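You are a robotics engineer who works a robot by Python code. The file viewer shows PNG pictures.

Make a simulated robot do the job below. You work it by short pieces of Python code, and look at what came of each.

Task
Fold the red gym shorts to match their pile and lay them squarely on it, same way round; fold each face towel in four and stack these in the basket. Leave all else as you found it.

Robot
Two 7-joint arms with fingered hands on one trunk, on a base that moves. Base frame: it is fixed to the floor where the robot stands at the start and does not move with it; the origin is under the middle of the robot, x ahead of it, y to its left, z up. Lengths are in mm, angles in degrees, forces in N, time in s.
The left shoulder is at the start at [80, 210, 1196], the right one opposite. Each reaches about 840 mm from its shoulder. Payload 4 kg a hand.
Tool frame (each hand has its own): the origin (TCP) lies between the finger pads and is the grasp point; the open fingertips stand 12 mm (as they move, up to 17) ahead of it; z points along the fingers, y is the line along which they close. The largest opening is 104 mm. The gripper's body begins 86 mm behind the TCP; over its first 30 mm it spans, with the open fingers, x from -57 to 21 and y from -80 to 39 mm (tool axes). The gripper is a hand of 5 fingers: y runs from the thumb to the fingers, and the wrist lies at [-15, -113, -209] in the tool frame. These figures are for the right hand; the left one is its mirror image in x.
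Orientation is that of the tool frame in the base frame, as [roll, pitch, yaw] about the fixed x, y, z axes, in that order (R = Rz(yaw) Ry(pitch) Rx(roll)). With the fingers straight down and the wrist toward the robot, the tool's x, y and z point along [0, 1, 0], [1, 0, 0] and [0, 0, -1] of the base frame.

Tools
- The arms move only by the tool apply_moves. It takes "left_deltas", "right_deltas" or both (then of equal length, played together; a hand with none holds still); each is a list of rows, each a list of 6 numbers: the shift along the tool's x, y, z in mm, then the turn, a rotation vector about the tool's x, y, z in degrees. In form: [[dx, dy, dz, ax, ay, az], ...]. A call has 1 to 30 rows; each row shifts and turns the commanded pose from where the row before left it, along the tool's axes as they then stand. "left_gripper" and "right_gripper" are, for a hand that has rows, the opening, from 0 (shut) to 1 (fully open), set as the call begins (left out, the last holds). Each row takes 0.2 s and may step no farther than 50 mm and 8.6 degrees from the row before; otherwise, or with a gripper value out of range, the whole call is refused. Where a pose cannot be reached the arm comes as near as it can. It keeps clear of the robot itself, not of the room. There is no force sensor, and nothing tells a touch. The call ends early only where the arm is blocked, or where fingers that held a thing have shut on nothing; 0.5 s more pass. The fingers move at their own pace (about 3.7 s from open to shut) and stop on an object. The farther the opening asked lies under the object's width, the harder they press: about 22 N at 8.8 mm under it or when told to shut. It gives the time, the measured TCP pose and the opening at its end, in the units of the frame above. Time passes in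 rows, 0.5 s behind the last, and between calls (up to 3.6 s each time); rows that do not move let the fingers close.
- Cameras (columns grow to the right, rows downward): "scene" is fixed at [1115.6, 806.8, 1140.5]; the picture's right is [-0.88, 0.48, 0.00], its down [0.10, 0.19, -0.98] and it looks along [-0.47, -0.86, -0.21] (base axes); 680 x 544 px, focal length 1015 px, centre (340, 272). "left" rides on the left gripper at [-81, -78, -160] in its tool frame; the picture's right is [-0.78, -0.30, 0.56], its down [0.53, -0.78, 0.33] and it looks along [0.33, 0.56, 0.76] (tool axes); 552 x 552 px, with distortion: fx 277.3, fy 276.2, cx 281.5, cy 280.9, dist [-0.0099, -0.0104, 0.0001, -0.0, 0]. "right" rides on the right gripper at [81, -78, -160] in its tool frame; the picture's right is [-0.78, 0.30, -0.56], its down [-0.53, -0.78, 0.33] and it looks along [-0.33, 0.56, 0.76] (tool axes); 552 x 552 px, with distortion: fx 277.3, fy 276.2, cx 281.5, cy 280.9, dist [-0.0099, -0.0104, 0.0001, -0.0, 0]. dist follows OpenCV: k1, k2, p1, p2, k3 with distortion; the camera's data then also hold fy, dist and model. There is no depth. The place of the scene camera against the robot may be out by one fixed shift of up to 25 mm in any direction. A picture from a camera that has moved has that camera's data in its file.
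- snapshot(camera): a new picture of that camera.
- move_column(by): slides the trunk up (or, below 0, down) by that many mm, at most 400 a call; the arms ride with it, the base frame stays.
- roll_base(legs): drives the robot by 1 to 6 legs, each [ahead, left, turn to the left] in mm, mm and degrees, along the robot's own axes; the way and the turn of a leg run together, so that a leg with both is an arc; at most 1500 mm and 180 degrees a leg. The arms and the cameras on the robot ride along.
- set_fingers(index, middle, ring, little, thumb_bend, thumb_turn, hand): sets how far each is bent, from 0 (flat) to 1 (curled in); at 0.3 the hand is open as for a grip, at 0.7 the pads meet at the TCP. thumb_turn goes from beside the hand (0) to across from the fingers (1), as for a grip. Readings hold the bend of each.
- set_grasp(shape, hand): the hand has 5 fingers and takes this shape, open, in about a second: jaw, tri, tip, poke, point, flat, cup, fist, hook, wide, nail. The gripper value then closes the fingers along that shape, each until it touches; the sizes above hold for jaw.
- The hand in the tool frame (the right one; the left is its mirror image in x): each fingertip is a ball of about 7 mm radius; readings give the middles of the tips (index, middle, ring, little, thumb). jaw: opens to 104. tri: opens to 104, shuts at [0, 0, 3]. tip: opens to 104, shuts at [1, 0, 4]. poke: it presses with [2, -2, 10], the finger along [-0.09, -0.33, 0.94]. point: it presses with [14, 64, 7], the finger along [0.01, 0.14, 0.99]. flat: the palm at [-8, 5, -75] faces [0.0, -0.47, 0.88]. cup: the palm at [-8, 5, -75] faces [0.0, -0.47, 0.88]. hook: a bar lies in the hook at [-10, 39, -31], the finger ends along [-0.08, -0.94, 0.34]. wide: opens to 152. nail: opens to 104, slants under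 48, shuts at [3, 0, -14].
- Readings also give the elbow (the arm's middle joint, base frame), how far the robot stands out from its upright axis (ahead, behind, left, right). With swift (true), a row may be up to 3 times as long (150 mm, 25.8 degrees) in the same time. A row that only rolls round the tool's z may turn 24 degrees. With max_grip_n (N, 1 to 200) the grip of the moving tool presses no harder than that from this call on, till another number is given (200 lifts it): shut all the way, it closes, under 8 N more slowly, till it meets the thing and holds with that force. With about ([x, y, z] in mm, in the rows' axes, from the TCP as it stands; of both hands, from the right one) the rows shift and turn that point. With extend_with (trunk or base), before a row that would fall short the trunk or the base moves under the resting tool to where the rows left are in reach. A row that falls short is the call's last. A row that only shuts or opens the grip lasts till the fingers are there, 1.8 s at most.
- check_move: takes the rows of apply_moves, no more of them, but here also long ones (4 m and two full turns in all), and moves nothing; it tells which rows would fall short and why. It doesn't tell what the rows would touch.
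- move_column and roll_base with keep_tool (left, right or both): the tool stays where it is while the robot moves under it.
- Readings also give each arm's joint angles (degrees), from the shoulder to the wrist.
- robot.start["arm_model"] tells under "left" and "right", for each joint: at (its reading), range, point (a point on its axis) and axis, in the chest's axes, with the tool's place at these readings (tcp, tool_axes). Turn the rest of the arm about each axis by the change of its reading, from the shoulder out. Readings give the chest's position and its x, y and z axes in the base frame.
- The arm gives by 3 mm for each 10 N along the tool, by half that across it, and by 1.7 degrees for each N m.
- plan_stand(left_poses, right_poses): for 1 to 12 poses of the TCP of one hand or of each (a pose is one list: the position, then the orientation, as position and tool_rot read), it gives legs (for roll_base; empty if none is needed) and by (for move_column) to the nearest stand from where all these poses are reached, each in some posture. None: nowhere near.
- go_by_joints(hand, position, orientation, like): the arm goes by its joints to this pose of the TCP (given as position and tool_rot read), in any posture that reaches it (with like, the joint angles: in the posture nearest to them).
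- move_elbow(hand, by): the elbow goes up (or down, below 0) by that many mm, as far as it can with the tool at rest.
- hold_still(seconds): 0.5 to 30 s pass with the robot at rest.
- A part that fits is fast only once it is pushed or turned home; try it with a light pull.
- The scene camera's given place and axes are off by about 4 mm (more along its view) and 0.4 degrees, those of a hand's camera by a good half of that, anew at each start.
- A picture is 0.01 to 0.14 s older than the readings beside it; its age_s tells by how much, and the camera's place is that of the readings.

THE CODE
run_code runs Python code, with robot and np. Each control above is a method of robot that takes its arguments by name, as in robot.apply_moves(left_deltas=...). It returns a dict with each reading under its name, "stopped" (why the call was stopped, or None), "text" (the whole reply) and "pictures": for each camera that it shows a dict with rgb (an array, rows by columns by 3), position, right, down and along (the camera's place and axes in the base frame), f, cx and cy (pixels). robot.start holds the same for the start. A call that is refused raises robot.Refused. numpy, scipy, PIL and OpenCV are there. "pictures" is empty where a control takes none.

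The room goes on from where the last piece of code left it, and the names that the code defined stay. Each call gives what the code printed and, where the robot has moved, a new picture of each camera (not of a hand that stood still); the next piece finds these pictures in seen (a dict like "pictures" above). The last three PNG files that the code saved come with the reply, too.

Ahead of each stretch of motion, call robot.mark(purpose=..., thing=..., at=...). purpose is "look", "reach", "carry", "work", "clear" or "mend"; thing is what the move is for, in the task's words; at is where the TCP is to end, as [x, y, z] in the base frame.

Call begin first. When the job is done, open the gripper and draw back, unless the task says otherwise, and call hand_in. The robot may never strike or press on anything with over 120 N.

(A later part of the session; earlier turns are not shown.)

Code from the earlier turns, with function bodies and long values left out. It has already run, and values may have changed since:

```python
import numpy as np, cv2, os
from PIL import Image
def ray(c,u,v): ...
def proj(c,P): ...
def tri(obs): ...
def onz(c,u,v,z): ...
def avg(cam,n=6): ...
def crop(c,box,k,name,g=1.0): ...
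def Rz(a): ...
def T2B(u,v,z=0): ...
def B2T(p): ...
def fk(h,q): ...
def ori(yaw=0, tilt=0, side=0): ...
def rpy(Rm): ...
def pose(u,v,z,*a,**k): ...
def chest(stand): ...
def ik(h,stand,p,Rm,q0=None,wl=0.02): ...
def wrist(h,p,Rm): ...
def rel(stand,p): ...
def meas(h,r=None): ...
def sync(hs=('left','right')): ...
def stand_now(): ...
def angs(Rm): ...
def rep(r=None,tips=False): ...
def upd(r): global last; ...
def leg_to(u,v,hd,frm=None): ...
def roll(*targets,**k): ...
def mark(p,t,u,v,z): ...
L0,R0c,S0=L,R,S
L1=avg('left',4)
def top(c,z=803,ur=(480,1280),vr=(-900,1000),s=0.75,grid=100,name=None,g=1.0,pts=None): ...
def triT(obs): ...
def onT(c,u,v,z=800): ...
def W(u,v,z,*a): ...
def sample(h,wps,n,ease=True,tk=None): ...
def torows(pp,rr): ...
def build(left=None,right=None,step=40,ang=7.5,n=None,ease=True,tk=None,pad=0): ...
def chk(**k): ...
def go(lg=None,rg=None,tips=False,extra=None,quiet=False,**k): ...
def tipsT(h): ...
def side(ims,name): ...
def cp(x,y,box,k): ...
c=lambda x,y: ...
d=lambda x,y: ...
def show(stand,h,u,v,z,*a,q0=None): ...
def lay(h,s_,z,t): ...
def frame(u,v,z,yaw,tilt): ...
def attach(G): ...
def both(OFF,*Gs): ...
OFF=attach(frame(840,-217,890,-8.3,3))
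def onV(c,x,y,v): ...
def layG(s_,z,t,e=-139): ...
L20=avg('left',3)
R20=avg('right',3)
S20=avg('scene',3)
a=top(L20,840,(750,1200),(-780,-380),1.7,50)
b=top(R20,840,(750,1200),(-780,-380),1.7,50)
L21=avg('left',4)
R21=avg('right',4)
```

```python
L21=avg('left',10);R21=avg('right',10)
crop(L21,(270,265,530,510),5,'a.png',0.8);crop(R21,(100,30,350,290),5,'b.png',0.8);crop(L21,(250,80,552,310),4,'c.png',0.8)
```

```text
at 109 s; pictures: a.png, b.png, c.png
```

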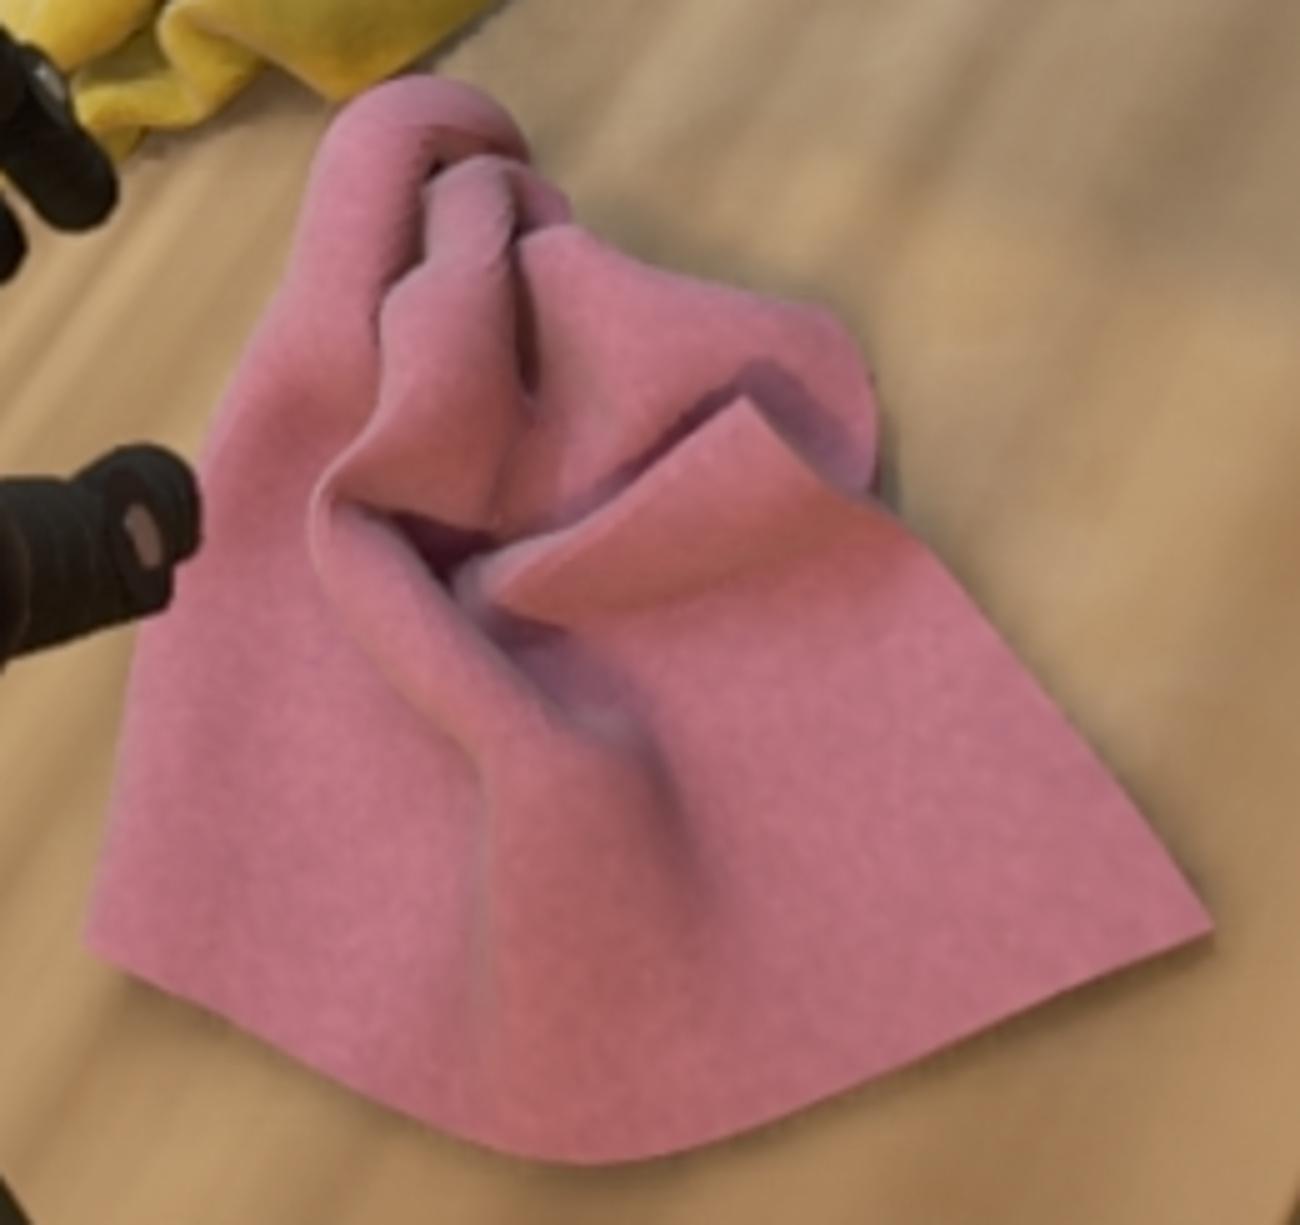

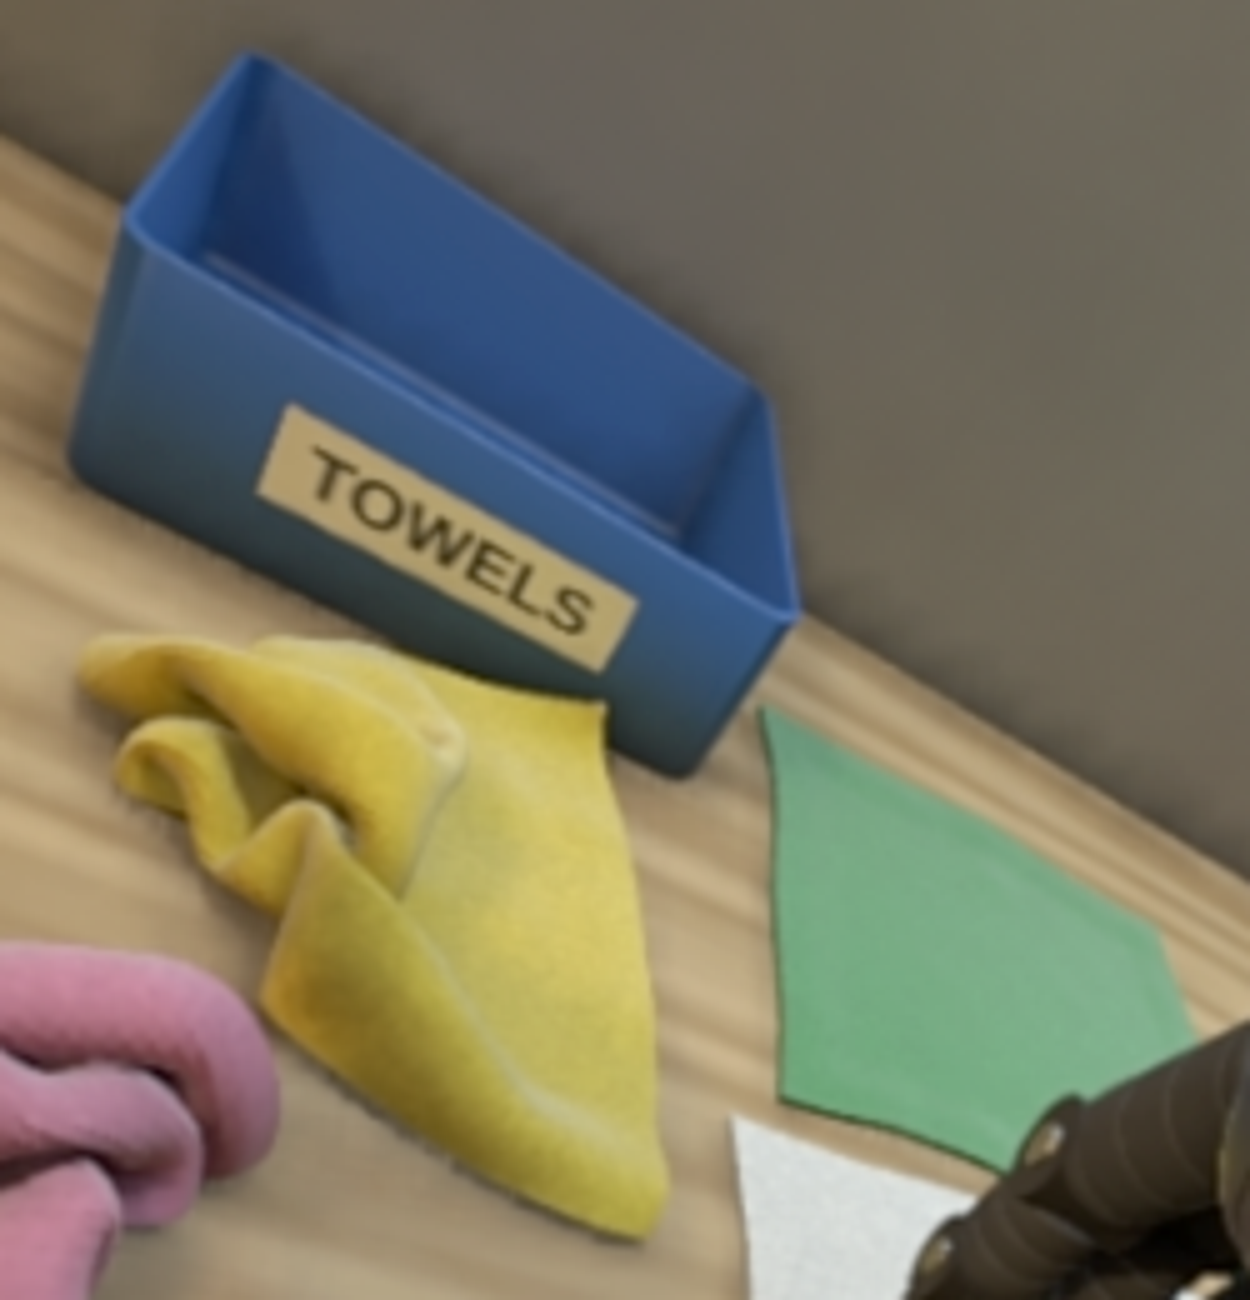

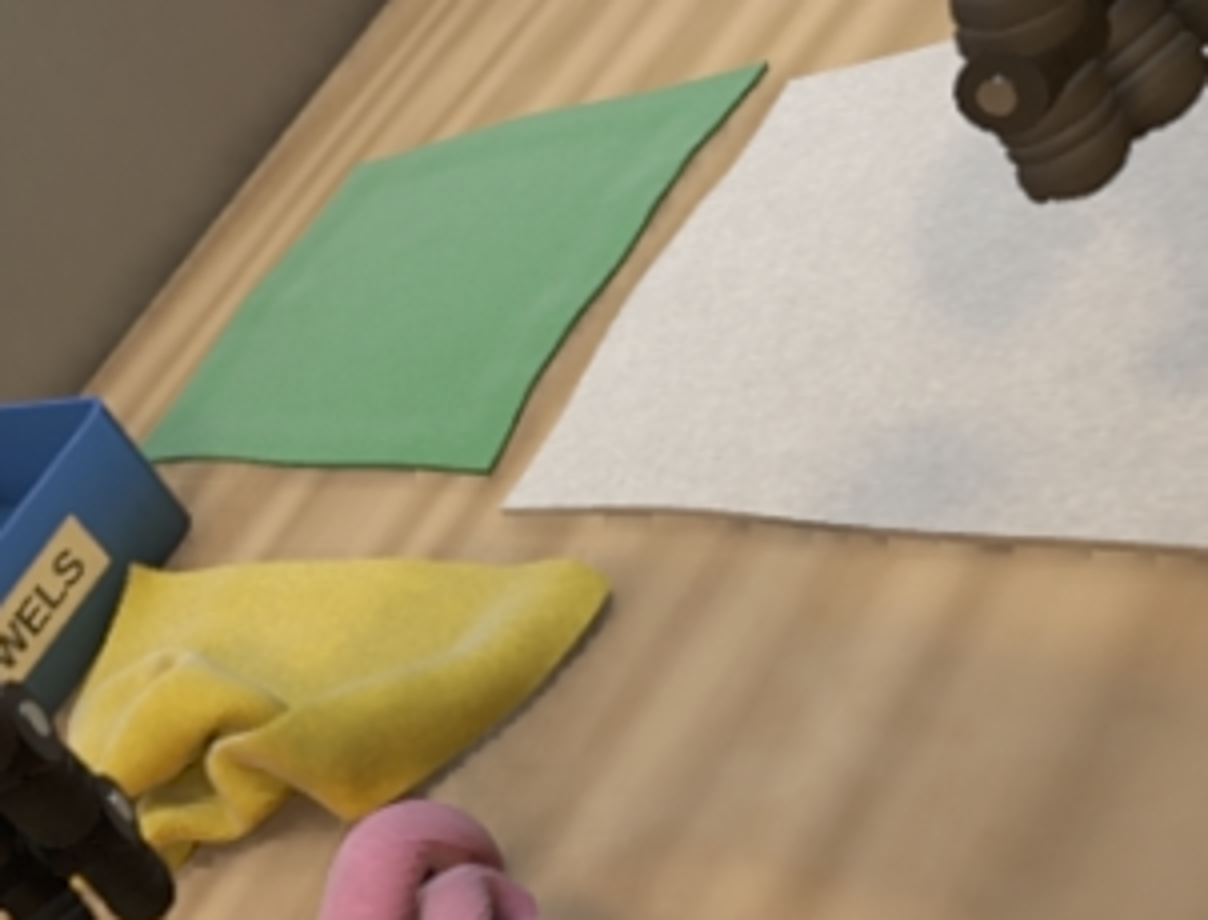

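```python
a=lambda x,y:(L21,*cp(x,y,(250,80),4));b=lambda x,y:(R21,*cp(x,y,(100,30),5));l0=lambda x,y:(L0,*cp(x,y,(0,120),5))
print('yellow corner',triT([a(131,564),b(606,702),l0(601,560)]),triT([b(606,702),l0(601,560)]))
print('basket top NR',triT([a(95,400),b(797,614),l0(528,435)]))
print('basket top FR',triT([(L21,224,185),b(765,390),l0(572,180)]))
print('basket top NL',triT([b(126,215),l0(290,678)]))
print('basket top FL',triT([b(250,52),l0(362,410)]))
print('basket bot NR',triT([a(188,525),b(685,776),l0(690,525)]))
print('basket bot NL',triT([b(72,468),l0(450,735)]))
print('label',triT([a(72,516),b(638,602),l0(510,527)]),triT([a(110,562),b(602,674),l0(573,556)]))
print('green NL',triT([a(491,472),b(780,1100),(L1,216,487)]),'white FL',triT([a(501,511),b(733,1115),(L1,209,513)]))
print('yellow tip',triT([a(350,820),b(263,995)]), 'yellow peak',triT([a(215,742),b(305,803)]))
print(B2T(L21['position']),B2T(R21['position']))
```

```text
yellow corner (array([1000.3,  614.3,  824.7]), [2.8, 3.2, 1.3]) (array([997.3, 611.9, 826.3]), [1.0, 1.0])
basket top NR (array([1009. ,  565.8,  891.8]), [3.1, 3.2, 1.7])
basket top FR (array([1230.4,  568.3,  891.2]), [7.0, 6.5, 3.2])
basket top NL (array([1009.3,  806.7,  891.4]), [0.4, 0.4])
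basket top FL (array([1231.7,  805.4,  888.1]), [2.6, 2.6])
basket bot NR (array([1007.6,  569. ,  805. ]), [3.4, 3.7, 1.1])
basket bot NL (array([1004.5,  803. ,  807.9]), [1.4, 1.4])
label (array([1001.6,  621.6,  868. ]), [2.2, 2.6, 1.0]) (array([1001.3,  621.4,  835. ]), [3.4, 4.0, 1.9])
green NL (array([829.7, 533.5, 807.4]), [1.9, 2.5, 1.1]) white FL (array([811.6, 555.4, 808.2]), [2.5, 3.0, 1.4])
yellow tip (array([805.3, 704.6, 790.7]), [0.8, 0.8]) yellow peak (array([841. , 710.8, 838.5]), [1.6, 1.6])
[ 517.3  832.3 1112.5] [ 474.6  745.5 1111.4]
at 109 s; pictures: none, as the robot has not moved
```

```python
mark('look','pink cloth (face towel?)',715,850,895)
lw=[W(715,850,895,-48,5)]
chk(left=lw)
r=go(left=lw,step=25)
L22=avg('left',10)
crop(L22,(200,130,552,552),3,'a.png',0.8)
```

```text
4 rows: every row is in reach
left fingertips at the last pose, as now bent (base frame): [[796.0, 761.0, 893.0], [809.0, 771.0, 893.0], [822.0, 781.0, 897.0], [835.0, 790.0, 909.0], [772.0, 802.0, 890.0]]
t 111.1 stopped None stand (np.float64(195.8), np.float64(422.3), 0.2, 1195.6)
  l [715.5 849.8 894.7] [-48.    4.9  -0. ] dev [ 0.5 -0.2 -0.3] w 31.0 q [ 63  53 -42  63  73 -90 -68] el [ 373.  845. 1003.]
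  r [561.1 636.9 974.9] [-19.2  14.9   2.4] dev [ 0.5 -0.5 -0.1] w 31.0 q [ -40   86  -95   70   45 -114  122] el [ 519.  393. 1178.]
at 111 s; pictures: scene, left, a.png
```

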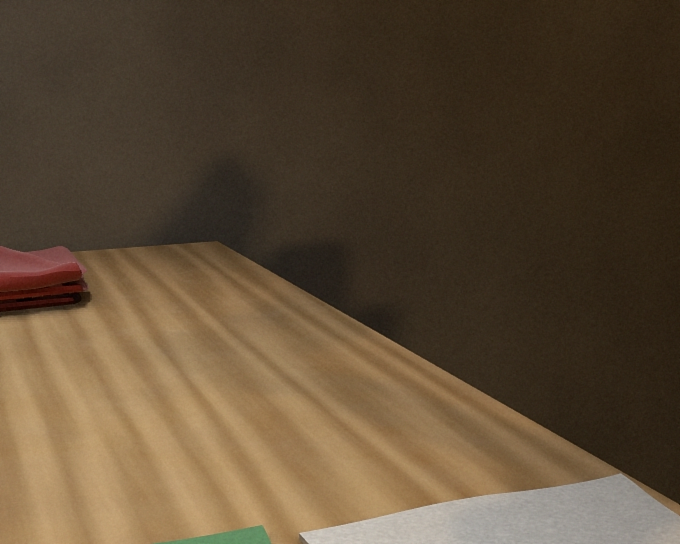

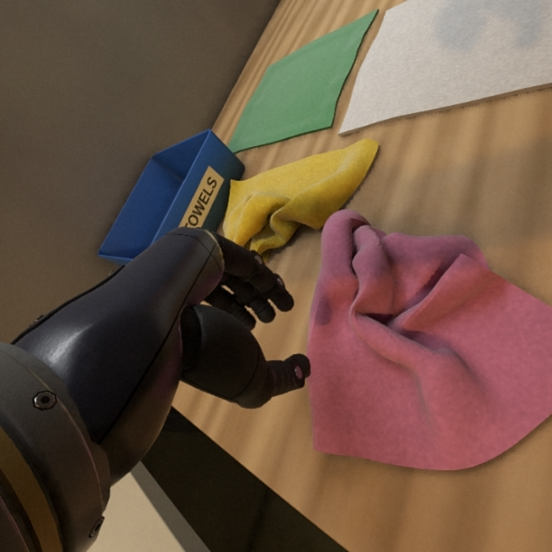

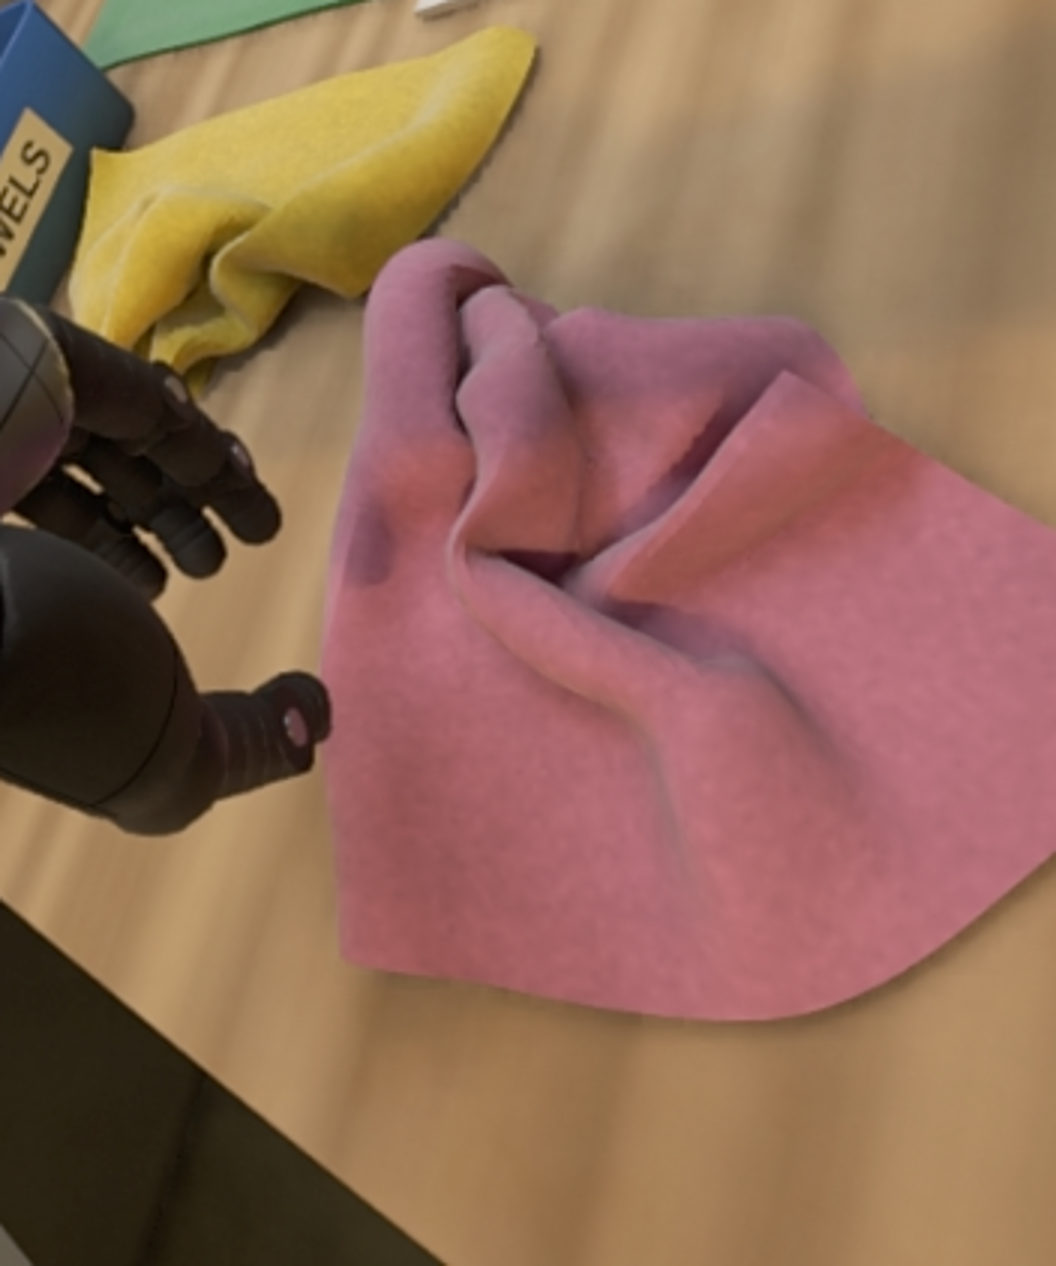

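```python
a=lambda x,y:(L21,*cp(x,y,(270,265),5));b=lambda x,y:(L22,*cp(x,y,(200,130),3))
print('B',triT([a(84,942),b(341,960)]))
print('flap',triT([a(745,397),b(785,371)]),triT([a(745,397),b(785,371),(R21,72,306)]))
print('hump',triT([a(325,487),b(462,545)]))
print('flap base',triT([a(490,600),b(606,595)]))
print('yellow corner',triT([(L22,*cp(91,150,(200,130),3)),(R21,*cp(606,702,(100,30),5)),(L0,*cp(601,560,(0,120),5))]))
crop(R21,(0,190,170,410),5,'a.png',0.8)
```

```text
B (array([710.8, 928.8, 813.4]), [0.1, 0.1])
flap (array([629.2, 758.9, 845.6]), [0.3, 0.3]) (array([628.5, 758.8, 842.7]), [1.7, 2.1, 3.7])
hump (array([691.3, 815.8, 853.9]), [0.4, 0.4])
flap base (array([661.8, 815.7, 827.6]), [0.3, 0.3])
yellow corner (array([1000.3,  613.9,  824.9]), [2.3, 2.9, 1.2])
at 111 s; pictures: a.png
```

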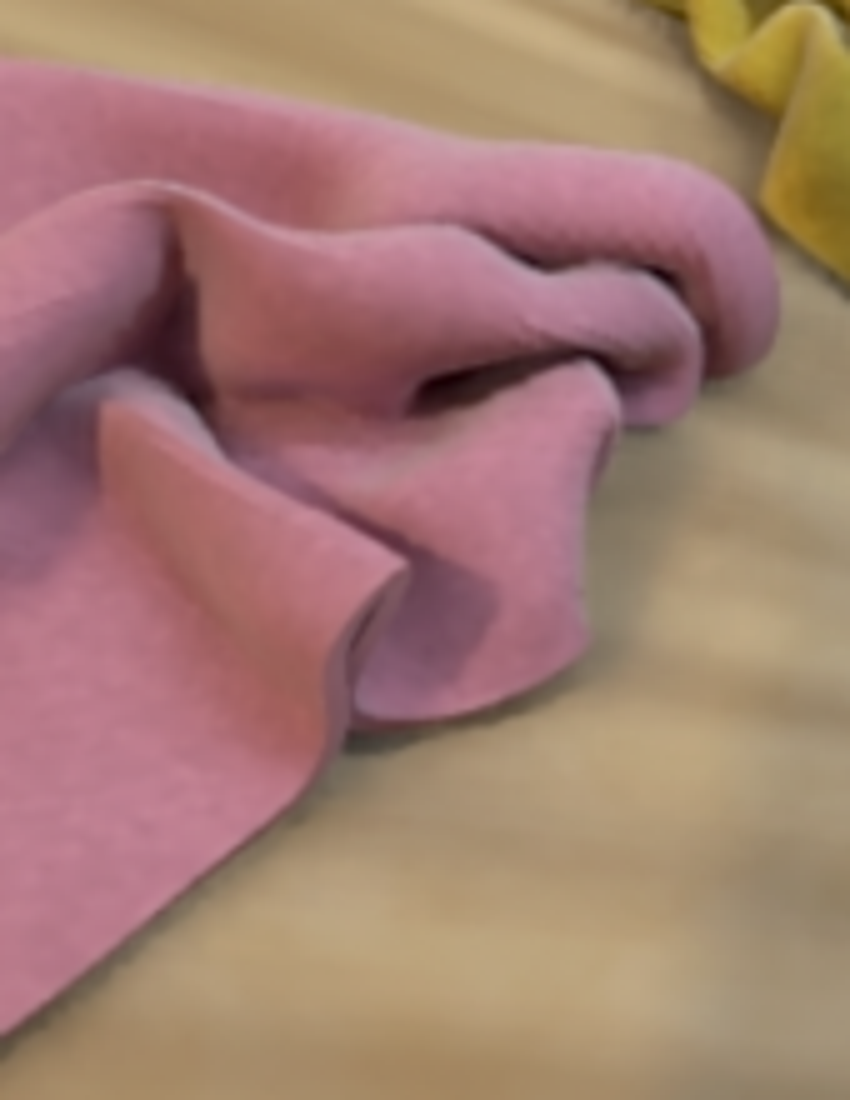

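```python
mark('look','pink cloth (face towel?)',674,832,855)
r=go(left=[W(676,832,880,-48,0),W(674,832,856,-48,0)],step=12,tips=True)
L23=avg('left',4);R23=avg('right',6)
crop(L23,(200,130,552,552),3,'a.png',0.8)
side([crop(R21,(0,150,170,410),4,'t.png',0.8),crop(R23,(0,150,170,410),4,'t.png',0.8)],'b.png');os.remove('t.png')
```

```text
t 113.3 stopped None stand (np.float64(195.8), np.float64(422.3), 0.2, 1196.3)
  l [674.2 831.1 855.9] [-47.9  -0.    0.1] dev [ 0.2 -0.9 -0.1] w 31.0 q [ 69  45 -47  74  66 -90 -65] el [337. 826. 973.]
    tips [[-6.0, 23.6, 5.2], [11.2, 23.2, 3.5], [27.5, 22.6, 0.6], [43.2, 24.9, -12.7], [-0.2, -24.0, 3.1]] [0.58, 0.58, 0.58, 0.58, 0.58, 1.0]
  r [561.2 636.8 974.9] [-19.3  14.8   2.4] dev [ 0.6 -0.6 -0.1] w 31.0 q [ -40   86  -95   70   45 -114  122] el [ 519.  393. 1179.]
    tips [[6.5, 23.2, 4.1], [-11.3, 22.9, 3.4], [-27.4, 24.4, -0.9], [-41.7, 26.0, -11.4], [0.2, -24.3, 2.8]] [0.58, 0.58, 0.58, 0.58, 0.59, 1.0]
at 113 s; pictures: scene, left, a.png, b.png
```

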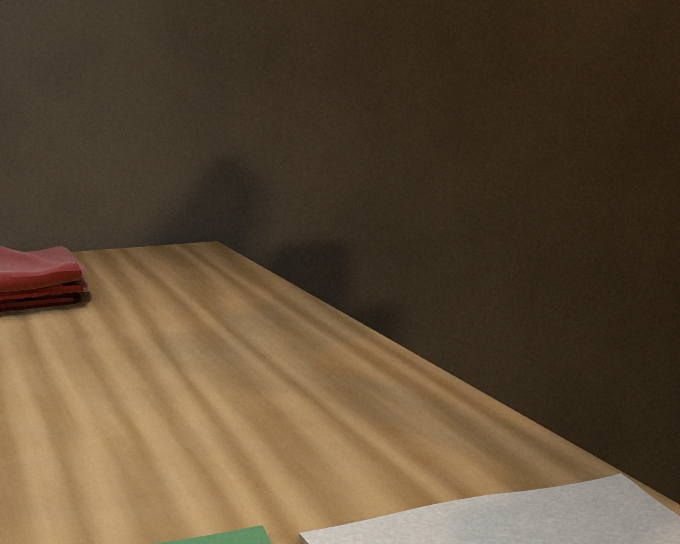

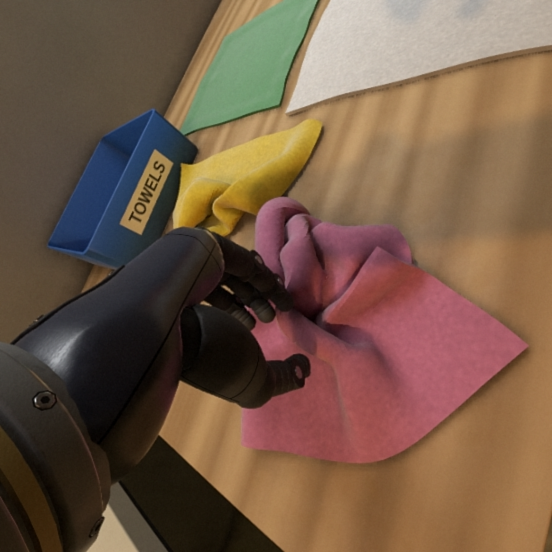

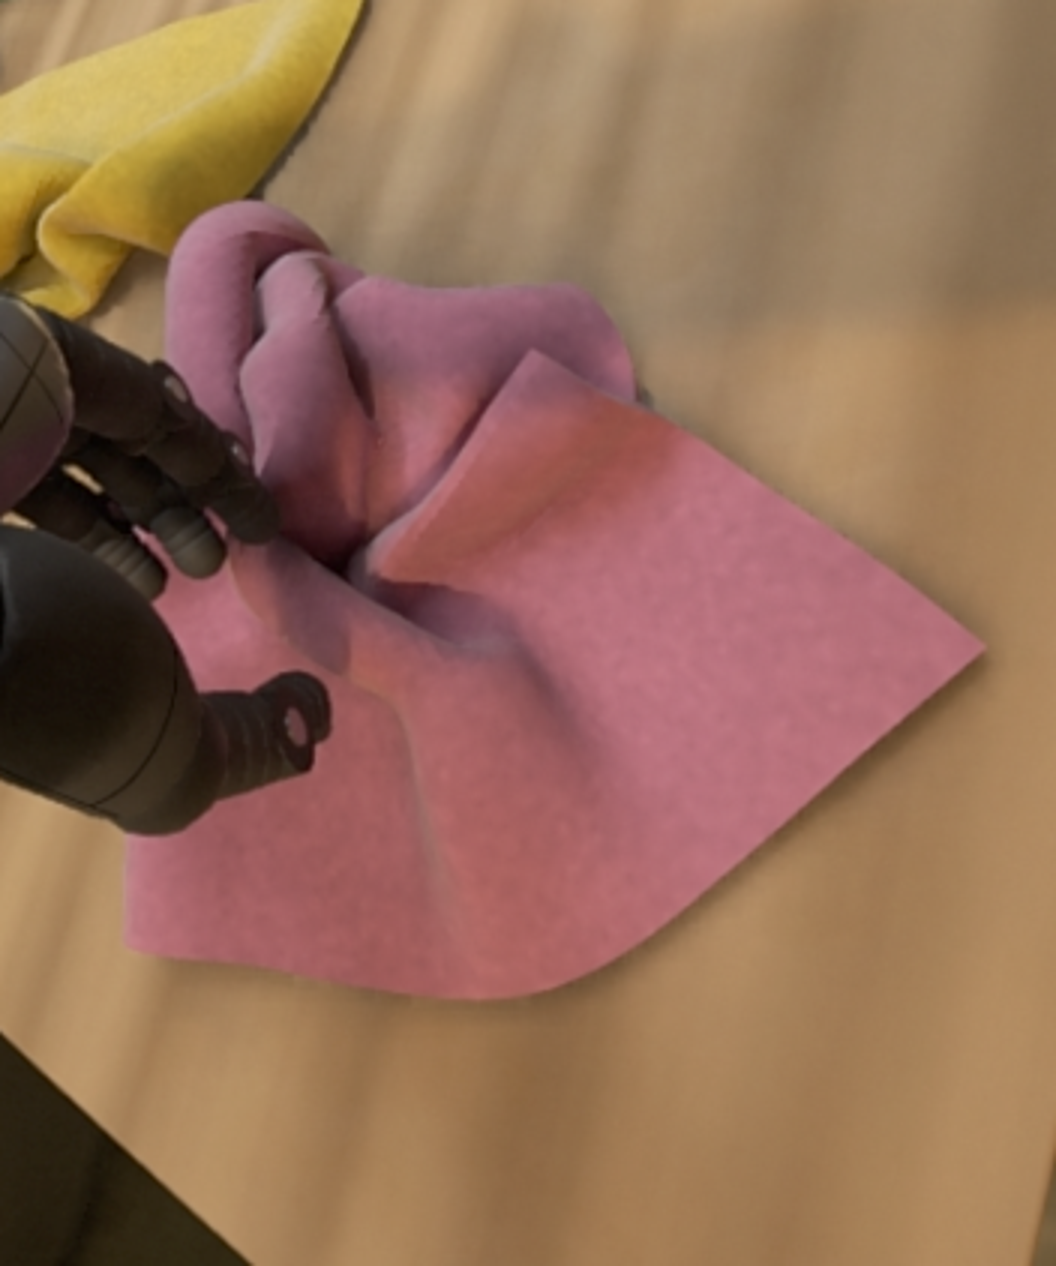

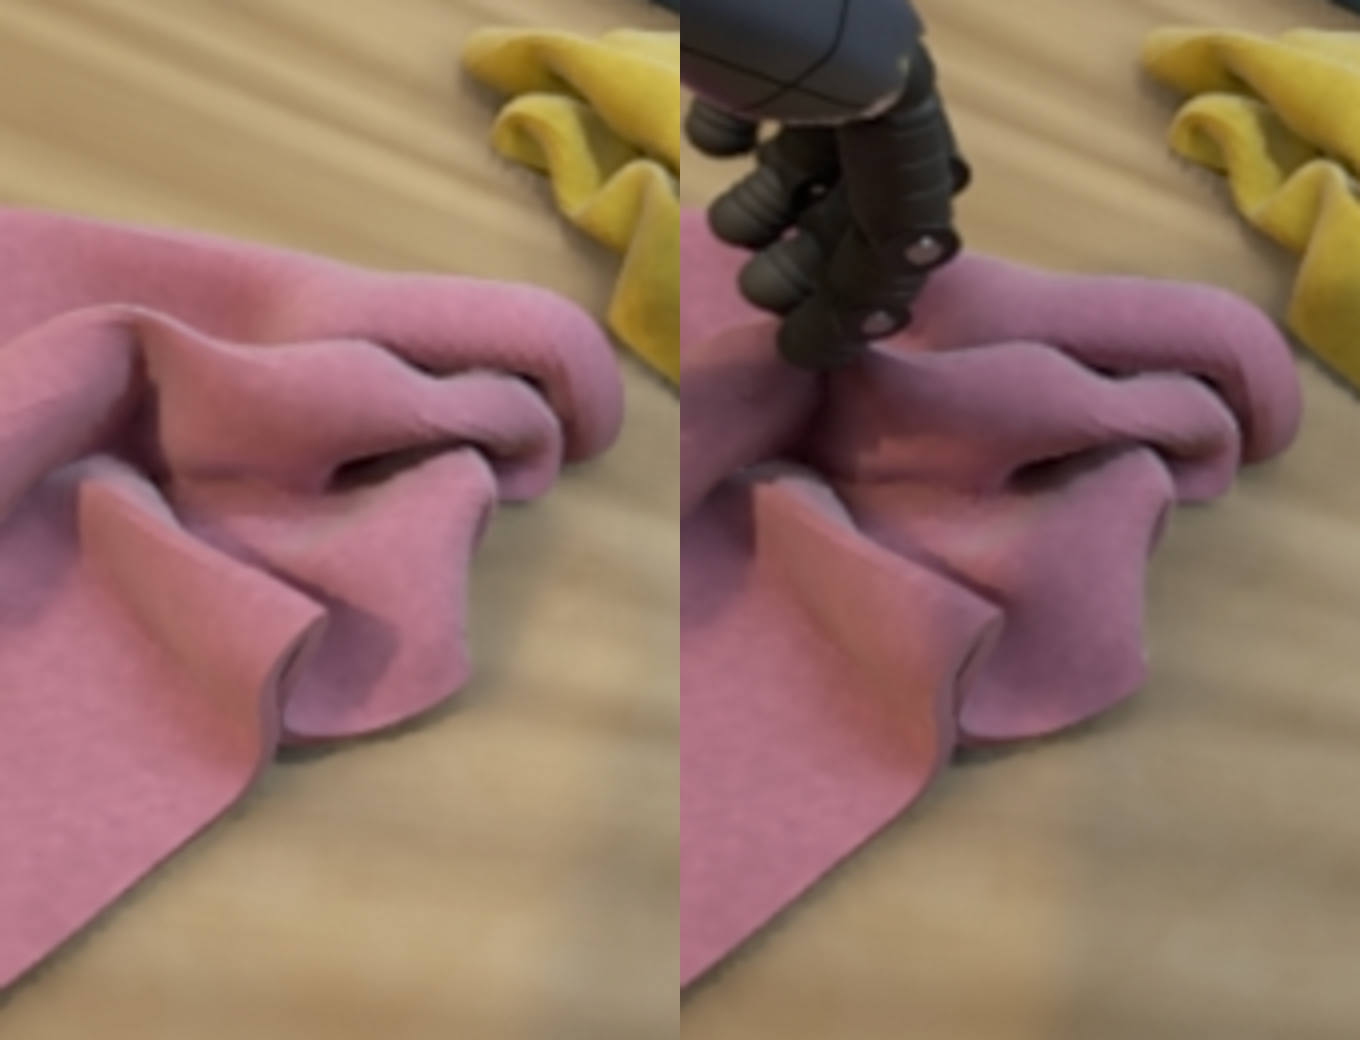

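```python
def flow(A,B,box,k=4):
    g=lambda c:cv2.resize(cv2.cvtColor(c['rgb'],cv2.COLOR_RGB2GRAY)[box[1]:box[3],box[0]:box[2]].astype(np.float32),None,fx=k,fy=k,interpolation=cv2.INTER_CUBIC)
    def e(x):
        x=np.log(x.clip(5));x=cv2.GaussianBlur(x,(0,0),2)-cv2.GaussianBlur(x,(0,0),8);return np.clip(128+x*900,0,255).astype(np.uint8)
    a,b=e(g(A)),e(g(B));return Image.fromarray(np.dstack([a,b,b]))
flow(R21,R23,(0,190,170,400),6).save('a.png')
a=lambda x,y:(L21,*cp(x,y,(270,265),5));b=lambda x,y:(L23,*cp(x,y,(200,130),3))
print('A',triT([a(1215,930),b(987,650)]),'B',triT([a(84,942),b(126,945)]),'mid',triT([a(590,1163),b(485,998)]))
```

```text
A (array([543.8, 798.6, 804.9]), [0.5, 0.5]) B (array([705.4, 925.8, 822.3]), [0.4, 0.4]) mid (array([597.6, 881.3, 856.8]), [6.9, 6.9])
at 113 s; pictures: a.png
```

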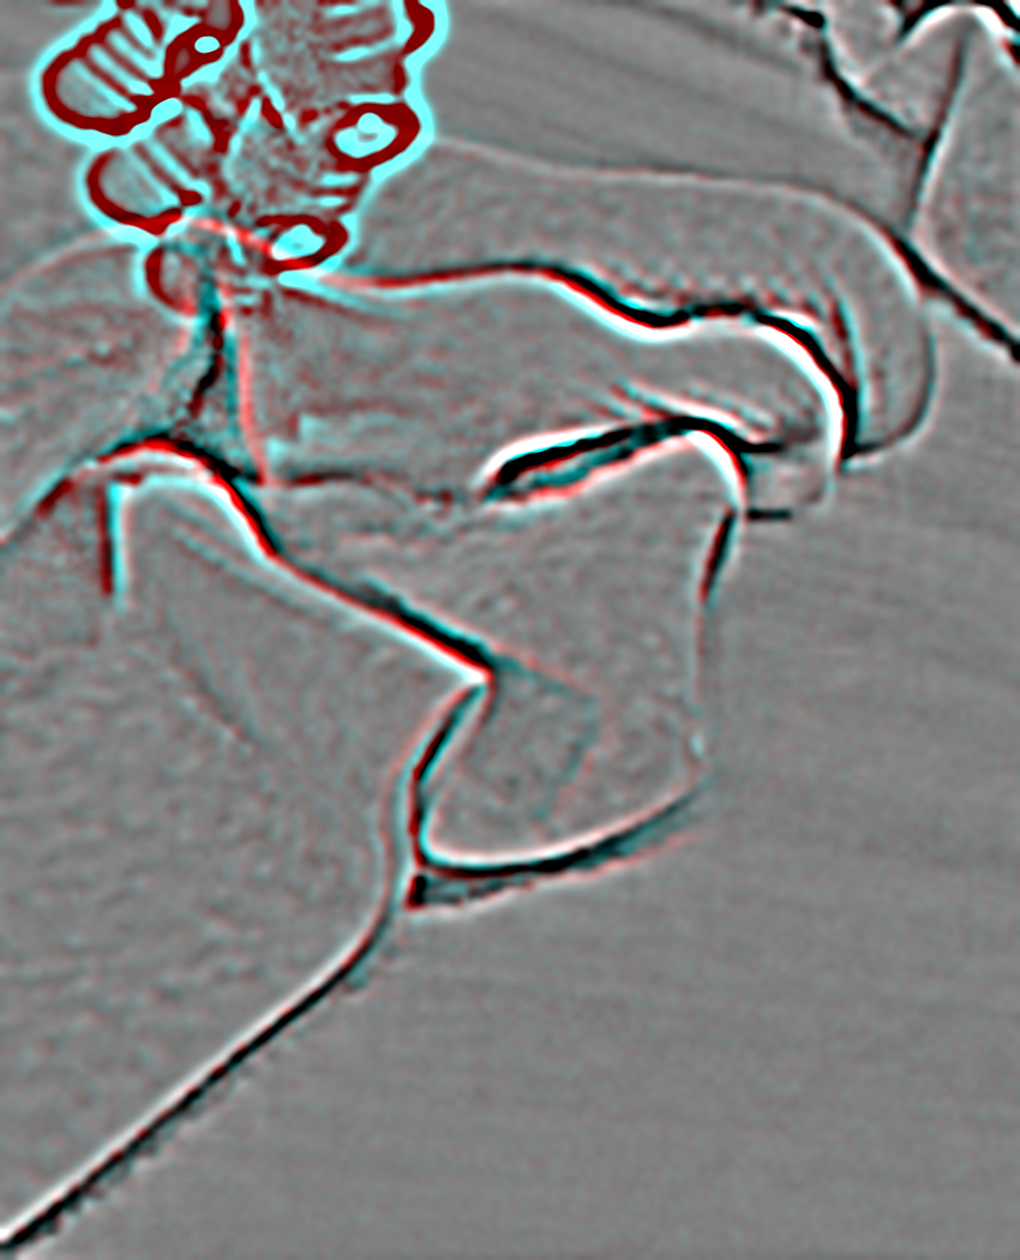

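```python
from scipy.spatial import cKDTree
def pinkmask(c,k=4):
    im=cv2.resize(c['rgb'],None,fx=k,fy=k,interpolation=cv2.INTER_CUBIC).astype(float)+1
    f=(im[...,2]-im[...,1])/im.sum(-1)
    m=((f>-0.03)&((im[...,0]-im[...,1])/im.sum(-1)>0.13)).astype(np.uint8)
    m=cv2.morphologyEx(m,cv2.MORPH_OPEN,np.ones((5,5)))
    cs,_=cv2.findContours(m,cv2.RETR_EXTERNAL,cv2.CHAIN_APPROX_NONE);cc=max(cs,key=cv2.contourArea)[:,0]
    return (cc+0.5)/k-0.5
views=[L21,L22,L23];cont=[pinkmask(c) for c in views];trees=[cKDTree(x) for x in cont]
# edge in L21 between A and B
A2=np.array(cp(1215,930,(270,265),5));B2=np.array(cp(84,942,(270,265),5))
cc=cont[0];sel=cc[(cc[:,1]>np.interp(cc[:,0],[B2[0],A2[0]],[B2[1],A2[1]])+0.5)];sel=sel[np.argsort(sel[:,0])]
xs=np.linspace(B2[0],A2[0],25);ys=np.interp(xs,np.r_[B2[0],sel[:,0],A2[0]],np.r_[B2[1],sel[:,1],A2[1]])
E=[]
for x,y in zip(xs,ys):
    zs=np.arange(795,880,0.5);Pz=np.array([onz(L21,x,y,z) for z in zs]);res=[]
    for c,t in zip(views[1:],trees[1:]):
        d,_=t.query(proj(c,Pz));res.append((zs[d.argmin()],round(d.min(),1)))
    E.append(onT(L21,x,y,res[1][0]));print(np.round([x,y]),res,E[-1])
E=np.array(E);print(np.linalg.norm(np.diff(E[::2],axis=0),axis=1).sum())
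```

```text
[286. 453.] [(np.float64(879.5), np.float64(0.1)), (np.float64(817.5), np.float64(0.1))] [708.1 927.5 817.5]
[296. 459.] [(np.float64(811.5), np.float64(1.1)), (np.float64(811.0), np.float64(0.0))] [698.3 926.1 811. ]
[305. 463.] [(np.float64(795.5), np.float64(1.4)), (np.float64(806.0), np.float64(0.0))] [688.9 923.2 806. ]
[315. 468.] [(np.float64(876.5), np.float64(0.8)), (np.float64(800.0), np.float64(0.0))] [680.1 920.7 800. ]
[324. 473.] [(np.float64(868.0), np.float64(0.6)), (np.float64(798.0), np.float64(0.0))] [669.3 917.8 798. ]
[334. 479.] [(np.float64(830.5), np.float64(1.3)), (np.float64(795.0), np.float64(0.3))] [659.2 915.4 795. ]
[343. 483.] [(np.float64(800.0), np.float64(1.1)), (np.float64(795.0), np.float64(0.4))] [648.6 912.  795. ]
[352. 488.] [(np.float64(802.5), np.float64(1.0)), (np.float64(795.0), np.float64(0.5))] [638.8 908.3 795. ]
[362. 491.] [(np.float64(797.5), np.float64(0.4)), (np.float64(795.0), np.float64(0.1))] [629.7 904.4 795. ]
[371. 494.] [(np.float64(800.5), np.float64(0.0)), (np.float64(797.0), np.float64(0.0))] [620.6 899.7 797. ]
[381. 496.] [(np.float64(803.5), np.float64(0.1)), (np.float64(798.5), np.float64(0.0))] [612.6 894.7 798.5]
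[390. 497.] [(np.float64(801.5), np.float64(0.1)), (np.float64(797.0), np.float64(0.1))] [606.  889.7 797. ]
[400. 496.] [(np.float64(803.0), np.float64(0.1)), (np.float64(797.5), np.float64(0.1))] [599.8 883.3 797.5]
[409. 493.] [(np.float64(804.0), np.float64(0.1)), (np.float64(797.5), np.float64(0.2))] [594.2 876.5 797.5]
[418. 490.] [(np.float64(804.5), np.float64(0.1)), (np.float64(799.5), np.float64(0.1))] [588.6 869.  799.5]
[428. 487.] [(np.float64(803.5), np.float64(0.2)), (np.float64(797.5), np.float64(0.1))] [584.2 861.9 797.5]
[437. 483.] [(np.float64(804.0), np.float64(0.1)), (np.float64(798.5), np.float64(0.1))] [579.3 854.2 798.5]
[447. 479.] [(np.float64(804.0), np.float64(0.1)), (np.float64(798.0), np.float64(0.1))] [574.8 846.8 798. ]
[456. 475.] [(np.float64(795.0), np.float64(1.4)), (np.float64(797.5), np.float64(0.1))] [570.3 839.5 797.5]
[465. 470.] [(np.float64(795.0), np.float64(11.9)), (np.float64(799.0), np.float64(0.1))] [565.7 832.  799. ]
[475. 466.] [(np.float64(795.0), np.float64(22.3)), (np.float64(799.0), np.float64(0.0))] [561.4 824.9 799. ]
[484. 462.] [(np.float64(795.0), np.float64(32.8)), (np.float64(798.5), np.float64(0.0))] [557.1 817.8 798.5]
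[494. 458.] [(np.float64(795.0), np.float64(43.0)), (np.float64(798.5), np.float64(0.0))] [552.8 811.1 798.5]
[503. 454.] [(np.float64(795.0), np.float64(53.5)), (np.float64(798.0), np.float64(0.1))] [548.6 804.4 798. ]
[513. 451.] [(np.float64(795.0), np.float64(63.7)), (np.float64(795.0), np.float64(0.5))] [544.4 798.  795. ]
226.28251908872585
at 113 s; pictures: none, as the robot has not moved
```

```python
mark('reach','white face towel',677,526,812)
lw=[W(672,825,900,-44,0),W(665,640,915,-22,0,-3),W(677,526,850,-9,0,-4)];rw=[W(580,560,965,-14,12,3),W(640,390,925,0,4,4),W(674,314,850,7,0,4)]
rr=chk(left=lw,right=rw,tk=[0,.2,.62,1],step=35)
if 'every row' in rr['text']:
    r=go(left=lw,right=rw,tk=[0,.2,.62,1],step=35,lg=0.52,rg=0.52)
L24=avg('left',3);R24=avg('right',3)
tp=tipsT('left')+tipsT('right')
a=top(L24,803,(490,880),(230,610),1.8,50,pts=tp);b=top(R24,803,(490,880),(230,610),1.8,50,pts=tp)
side([a,b],'c.png')
```

```text
22 rows: every row is in reach
left fingertips at the last pose, as now bent (base frame): [[741.0, 452.0, 846.0], [745.0, 469.0, 845.0], [749.0, 485.0, 848.0], [755.0, 500.0, 859.0], [697.0, 470.0, 847.0]]
right fingertips at the last pose, as now bent (base frame): [[722.0, 261.0, 846.0], [722.0, 244.0, 845.0], [724.0, 227.0, 848.0], [725.0, 212.0, 859.0], [675.0, 253.0, 847.0]]
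t 118.7 stopped None stand (np.float64(195.8), np.float64(422.3), 0.2, 1197.5)
  l [677.3 524.5 849.8] [-9.1  0.  -4. ] dev [ 0.3 -1.5 -0.2] w 51.8 q [ 41  22 -65 106  12 -79  22] el [346. 717. 916.]
  r [673.8 313.8 849.8] [ 6.8 -0.3  3.9] dev [-0.2 -0.2 -0.2] w 53.3 q [  39   88 -120  107   35  -50   92] el [ 499.   12. 1197.]
at 119 s; pictures: scene, right, left, c.png
```

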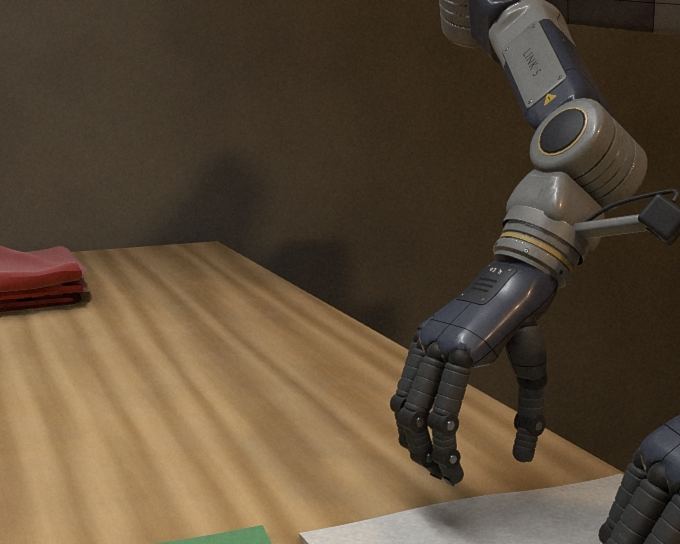

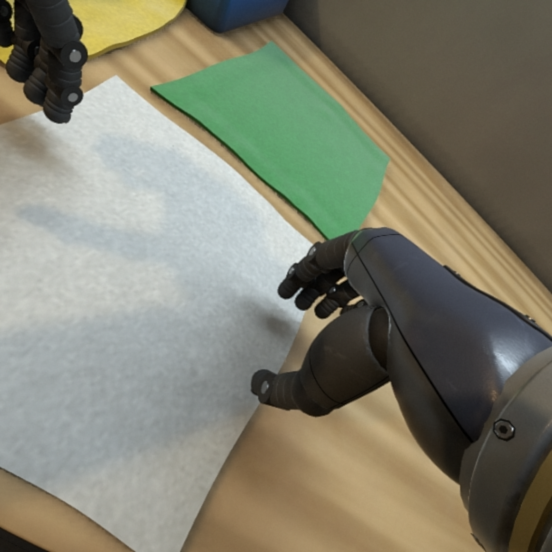

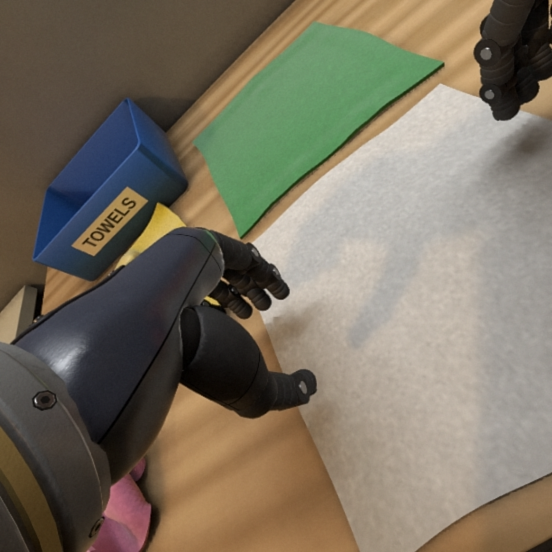

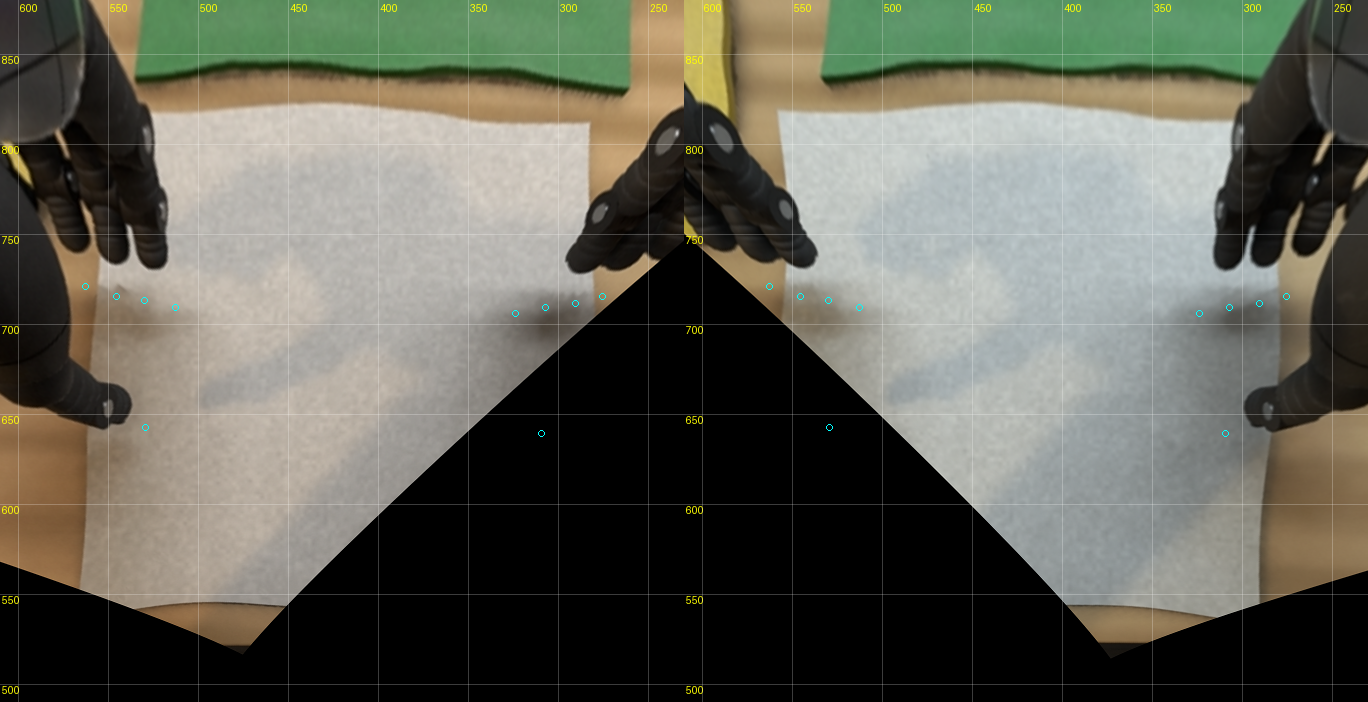

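```python
r=go(left=[W(679,526,812,-9,0,-4)],right=[W(675.5,314,812,7,0,4)],step=10)
r=go(left=[W(679,526,811.5,-9,0,-4)],right=[W(675.5,314,811.5,7,0,4)],n=2,pad=5,lg=0,rg=0,tips=True)
```

```text
t 120.2 stopped None stand (np.float64(195.8), np.float64(422.3), 0.2, 1193.8)
  l [678.6 524.3 814.4] [-9.1  0.2 -4. ] dev [-0.4 -1.7  2.4] w 52.1 q [ 43  18 -66 103   9 -73  19] el [326. 705. 905.]
  r [675.8 314.  814.2] [ 6.8 -0.1  3.9] dev [0.3 0.  2.2] w 53.6 q [  38   83 -123  103   30  -49   93] el [ 501.   17. 1168.]
t 124.1 stopped None stand (np.float64(195.8), np.float64(422.3), 0.2, 1193.6)
  l [678.1 524.  814.7] [-9.2  0.1 -4.1] dev [-0.9 -2.   3.2] w 0.0 q [ 43  18 -66 102   9 -73  20] el [327. 705. 906.]
    tips [[-7.0, 4.8, 4.8], [9.9, 4.6, 3.5], [27.6, 0.2, 1.3], [42.2, 1.5, -12.2], [-0.4, -10.6, 2.5]] [0.68, 0.71, 0.72, 0.72, 0.68, 1.0]
  r [675.5 314.7 815.1] [ 6.9 -0.1  4.2] dev [0.  0.7 3.6] w 0.0 q [  38   83 -123  103   30  -48   93] el [ 502.   16. 1168.]
    tips [[7.5, 2.8, 4.0], [-8.9, 1.2, 4.3], [-28.1, -0.1, 1.3], [-43.7, 2.4, -12.2], [1.4, -15.0, 3.2]] [0.7, 0.71, 0.72, 0.72, 0.65, 1.0]
at 124 s; pictures: scene, right, left
```

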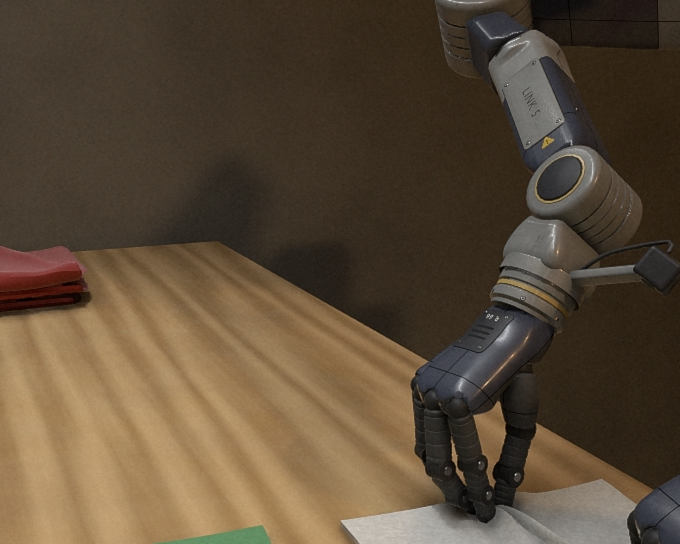

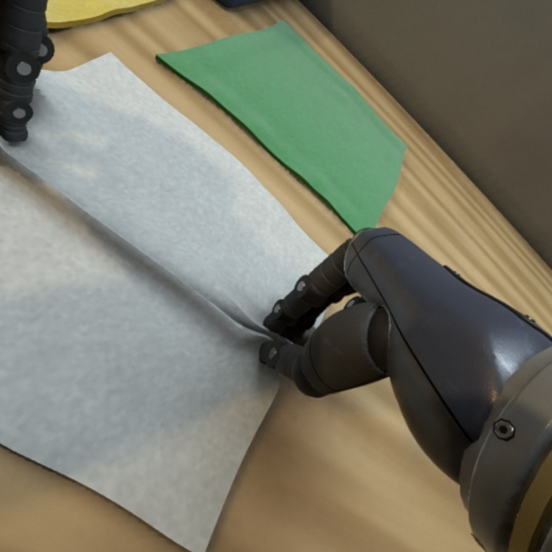

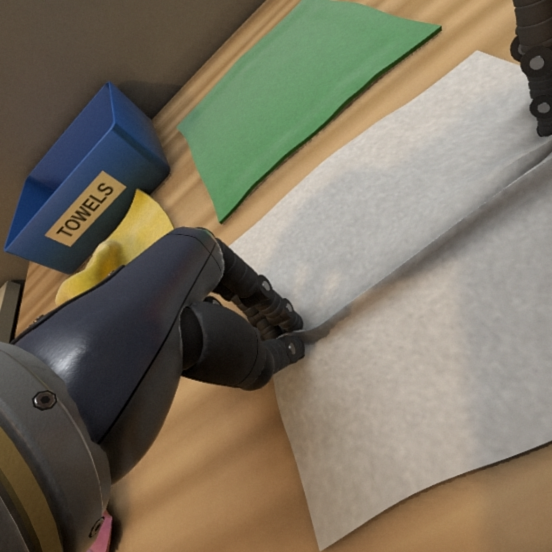

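```python
L25=avg('left',3);R25=avg('right',3)
tp=tipsT('left')+tipsT('right')
a=top(L25,804,(490,880),(230,610),1.8,50,pts=tp);b=top(R25,804,(490,880),(230,610),1.8,50,pts=tp)
side([a,b],'c.png')
side([crop(L25,(200,220,400,440),3,'t.png',0.8),crop(R25,(190,220,390,440),3,'t.png',0.8)],'a.png');os.remove('t.png')
rep()
```

```text
t 124.1 stopped None stand (np.float64(195.8), np.float64(422.3), 0.2, 1193.6)
  l [678.1 524.  814.7] [-9.2  0.1 -4.1] dev [-0.9 -2.   3.2] w 0.0 q [ 43  18 -66 102   9 -73  20] el [327. 705. 906.]
  r [675.5 314.7 815.1] [ 6.9 -0.1  4.2] dev [0.  0.7 3.6] w 0.0 q [  38   83 -123  103   30  -48   93] el [ 502.   16. 1168.]
at 124 s; pictures: c.png, a.png
```

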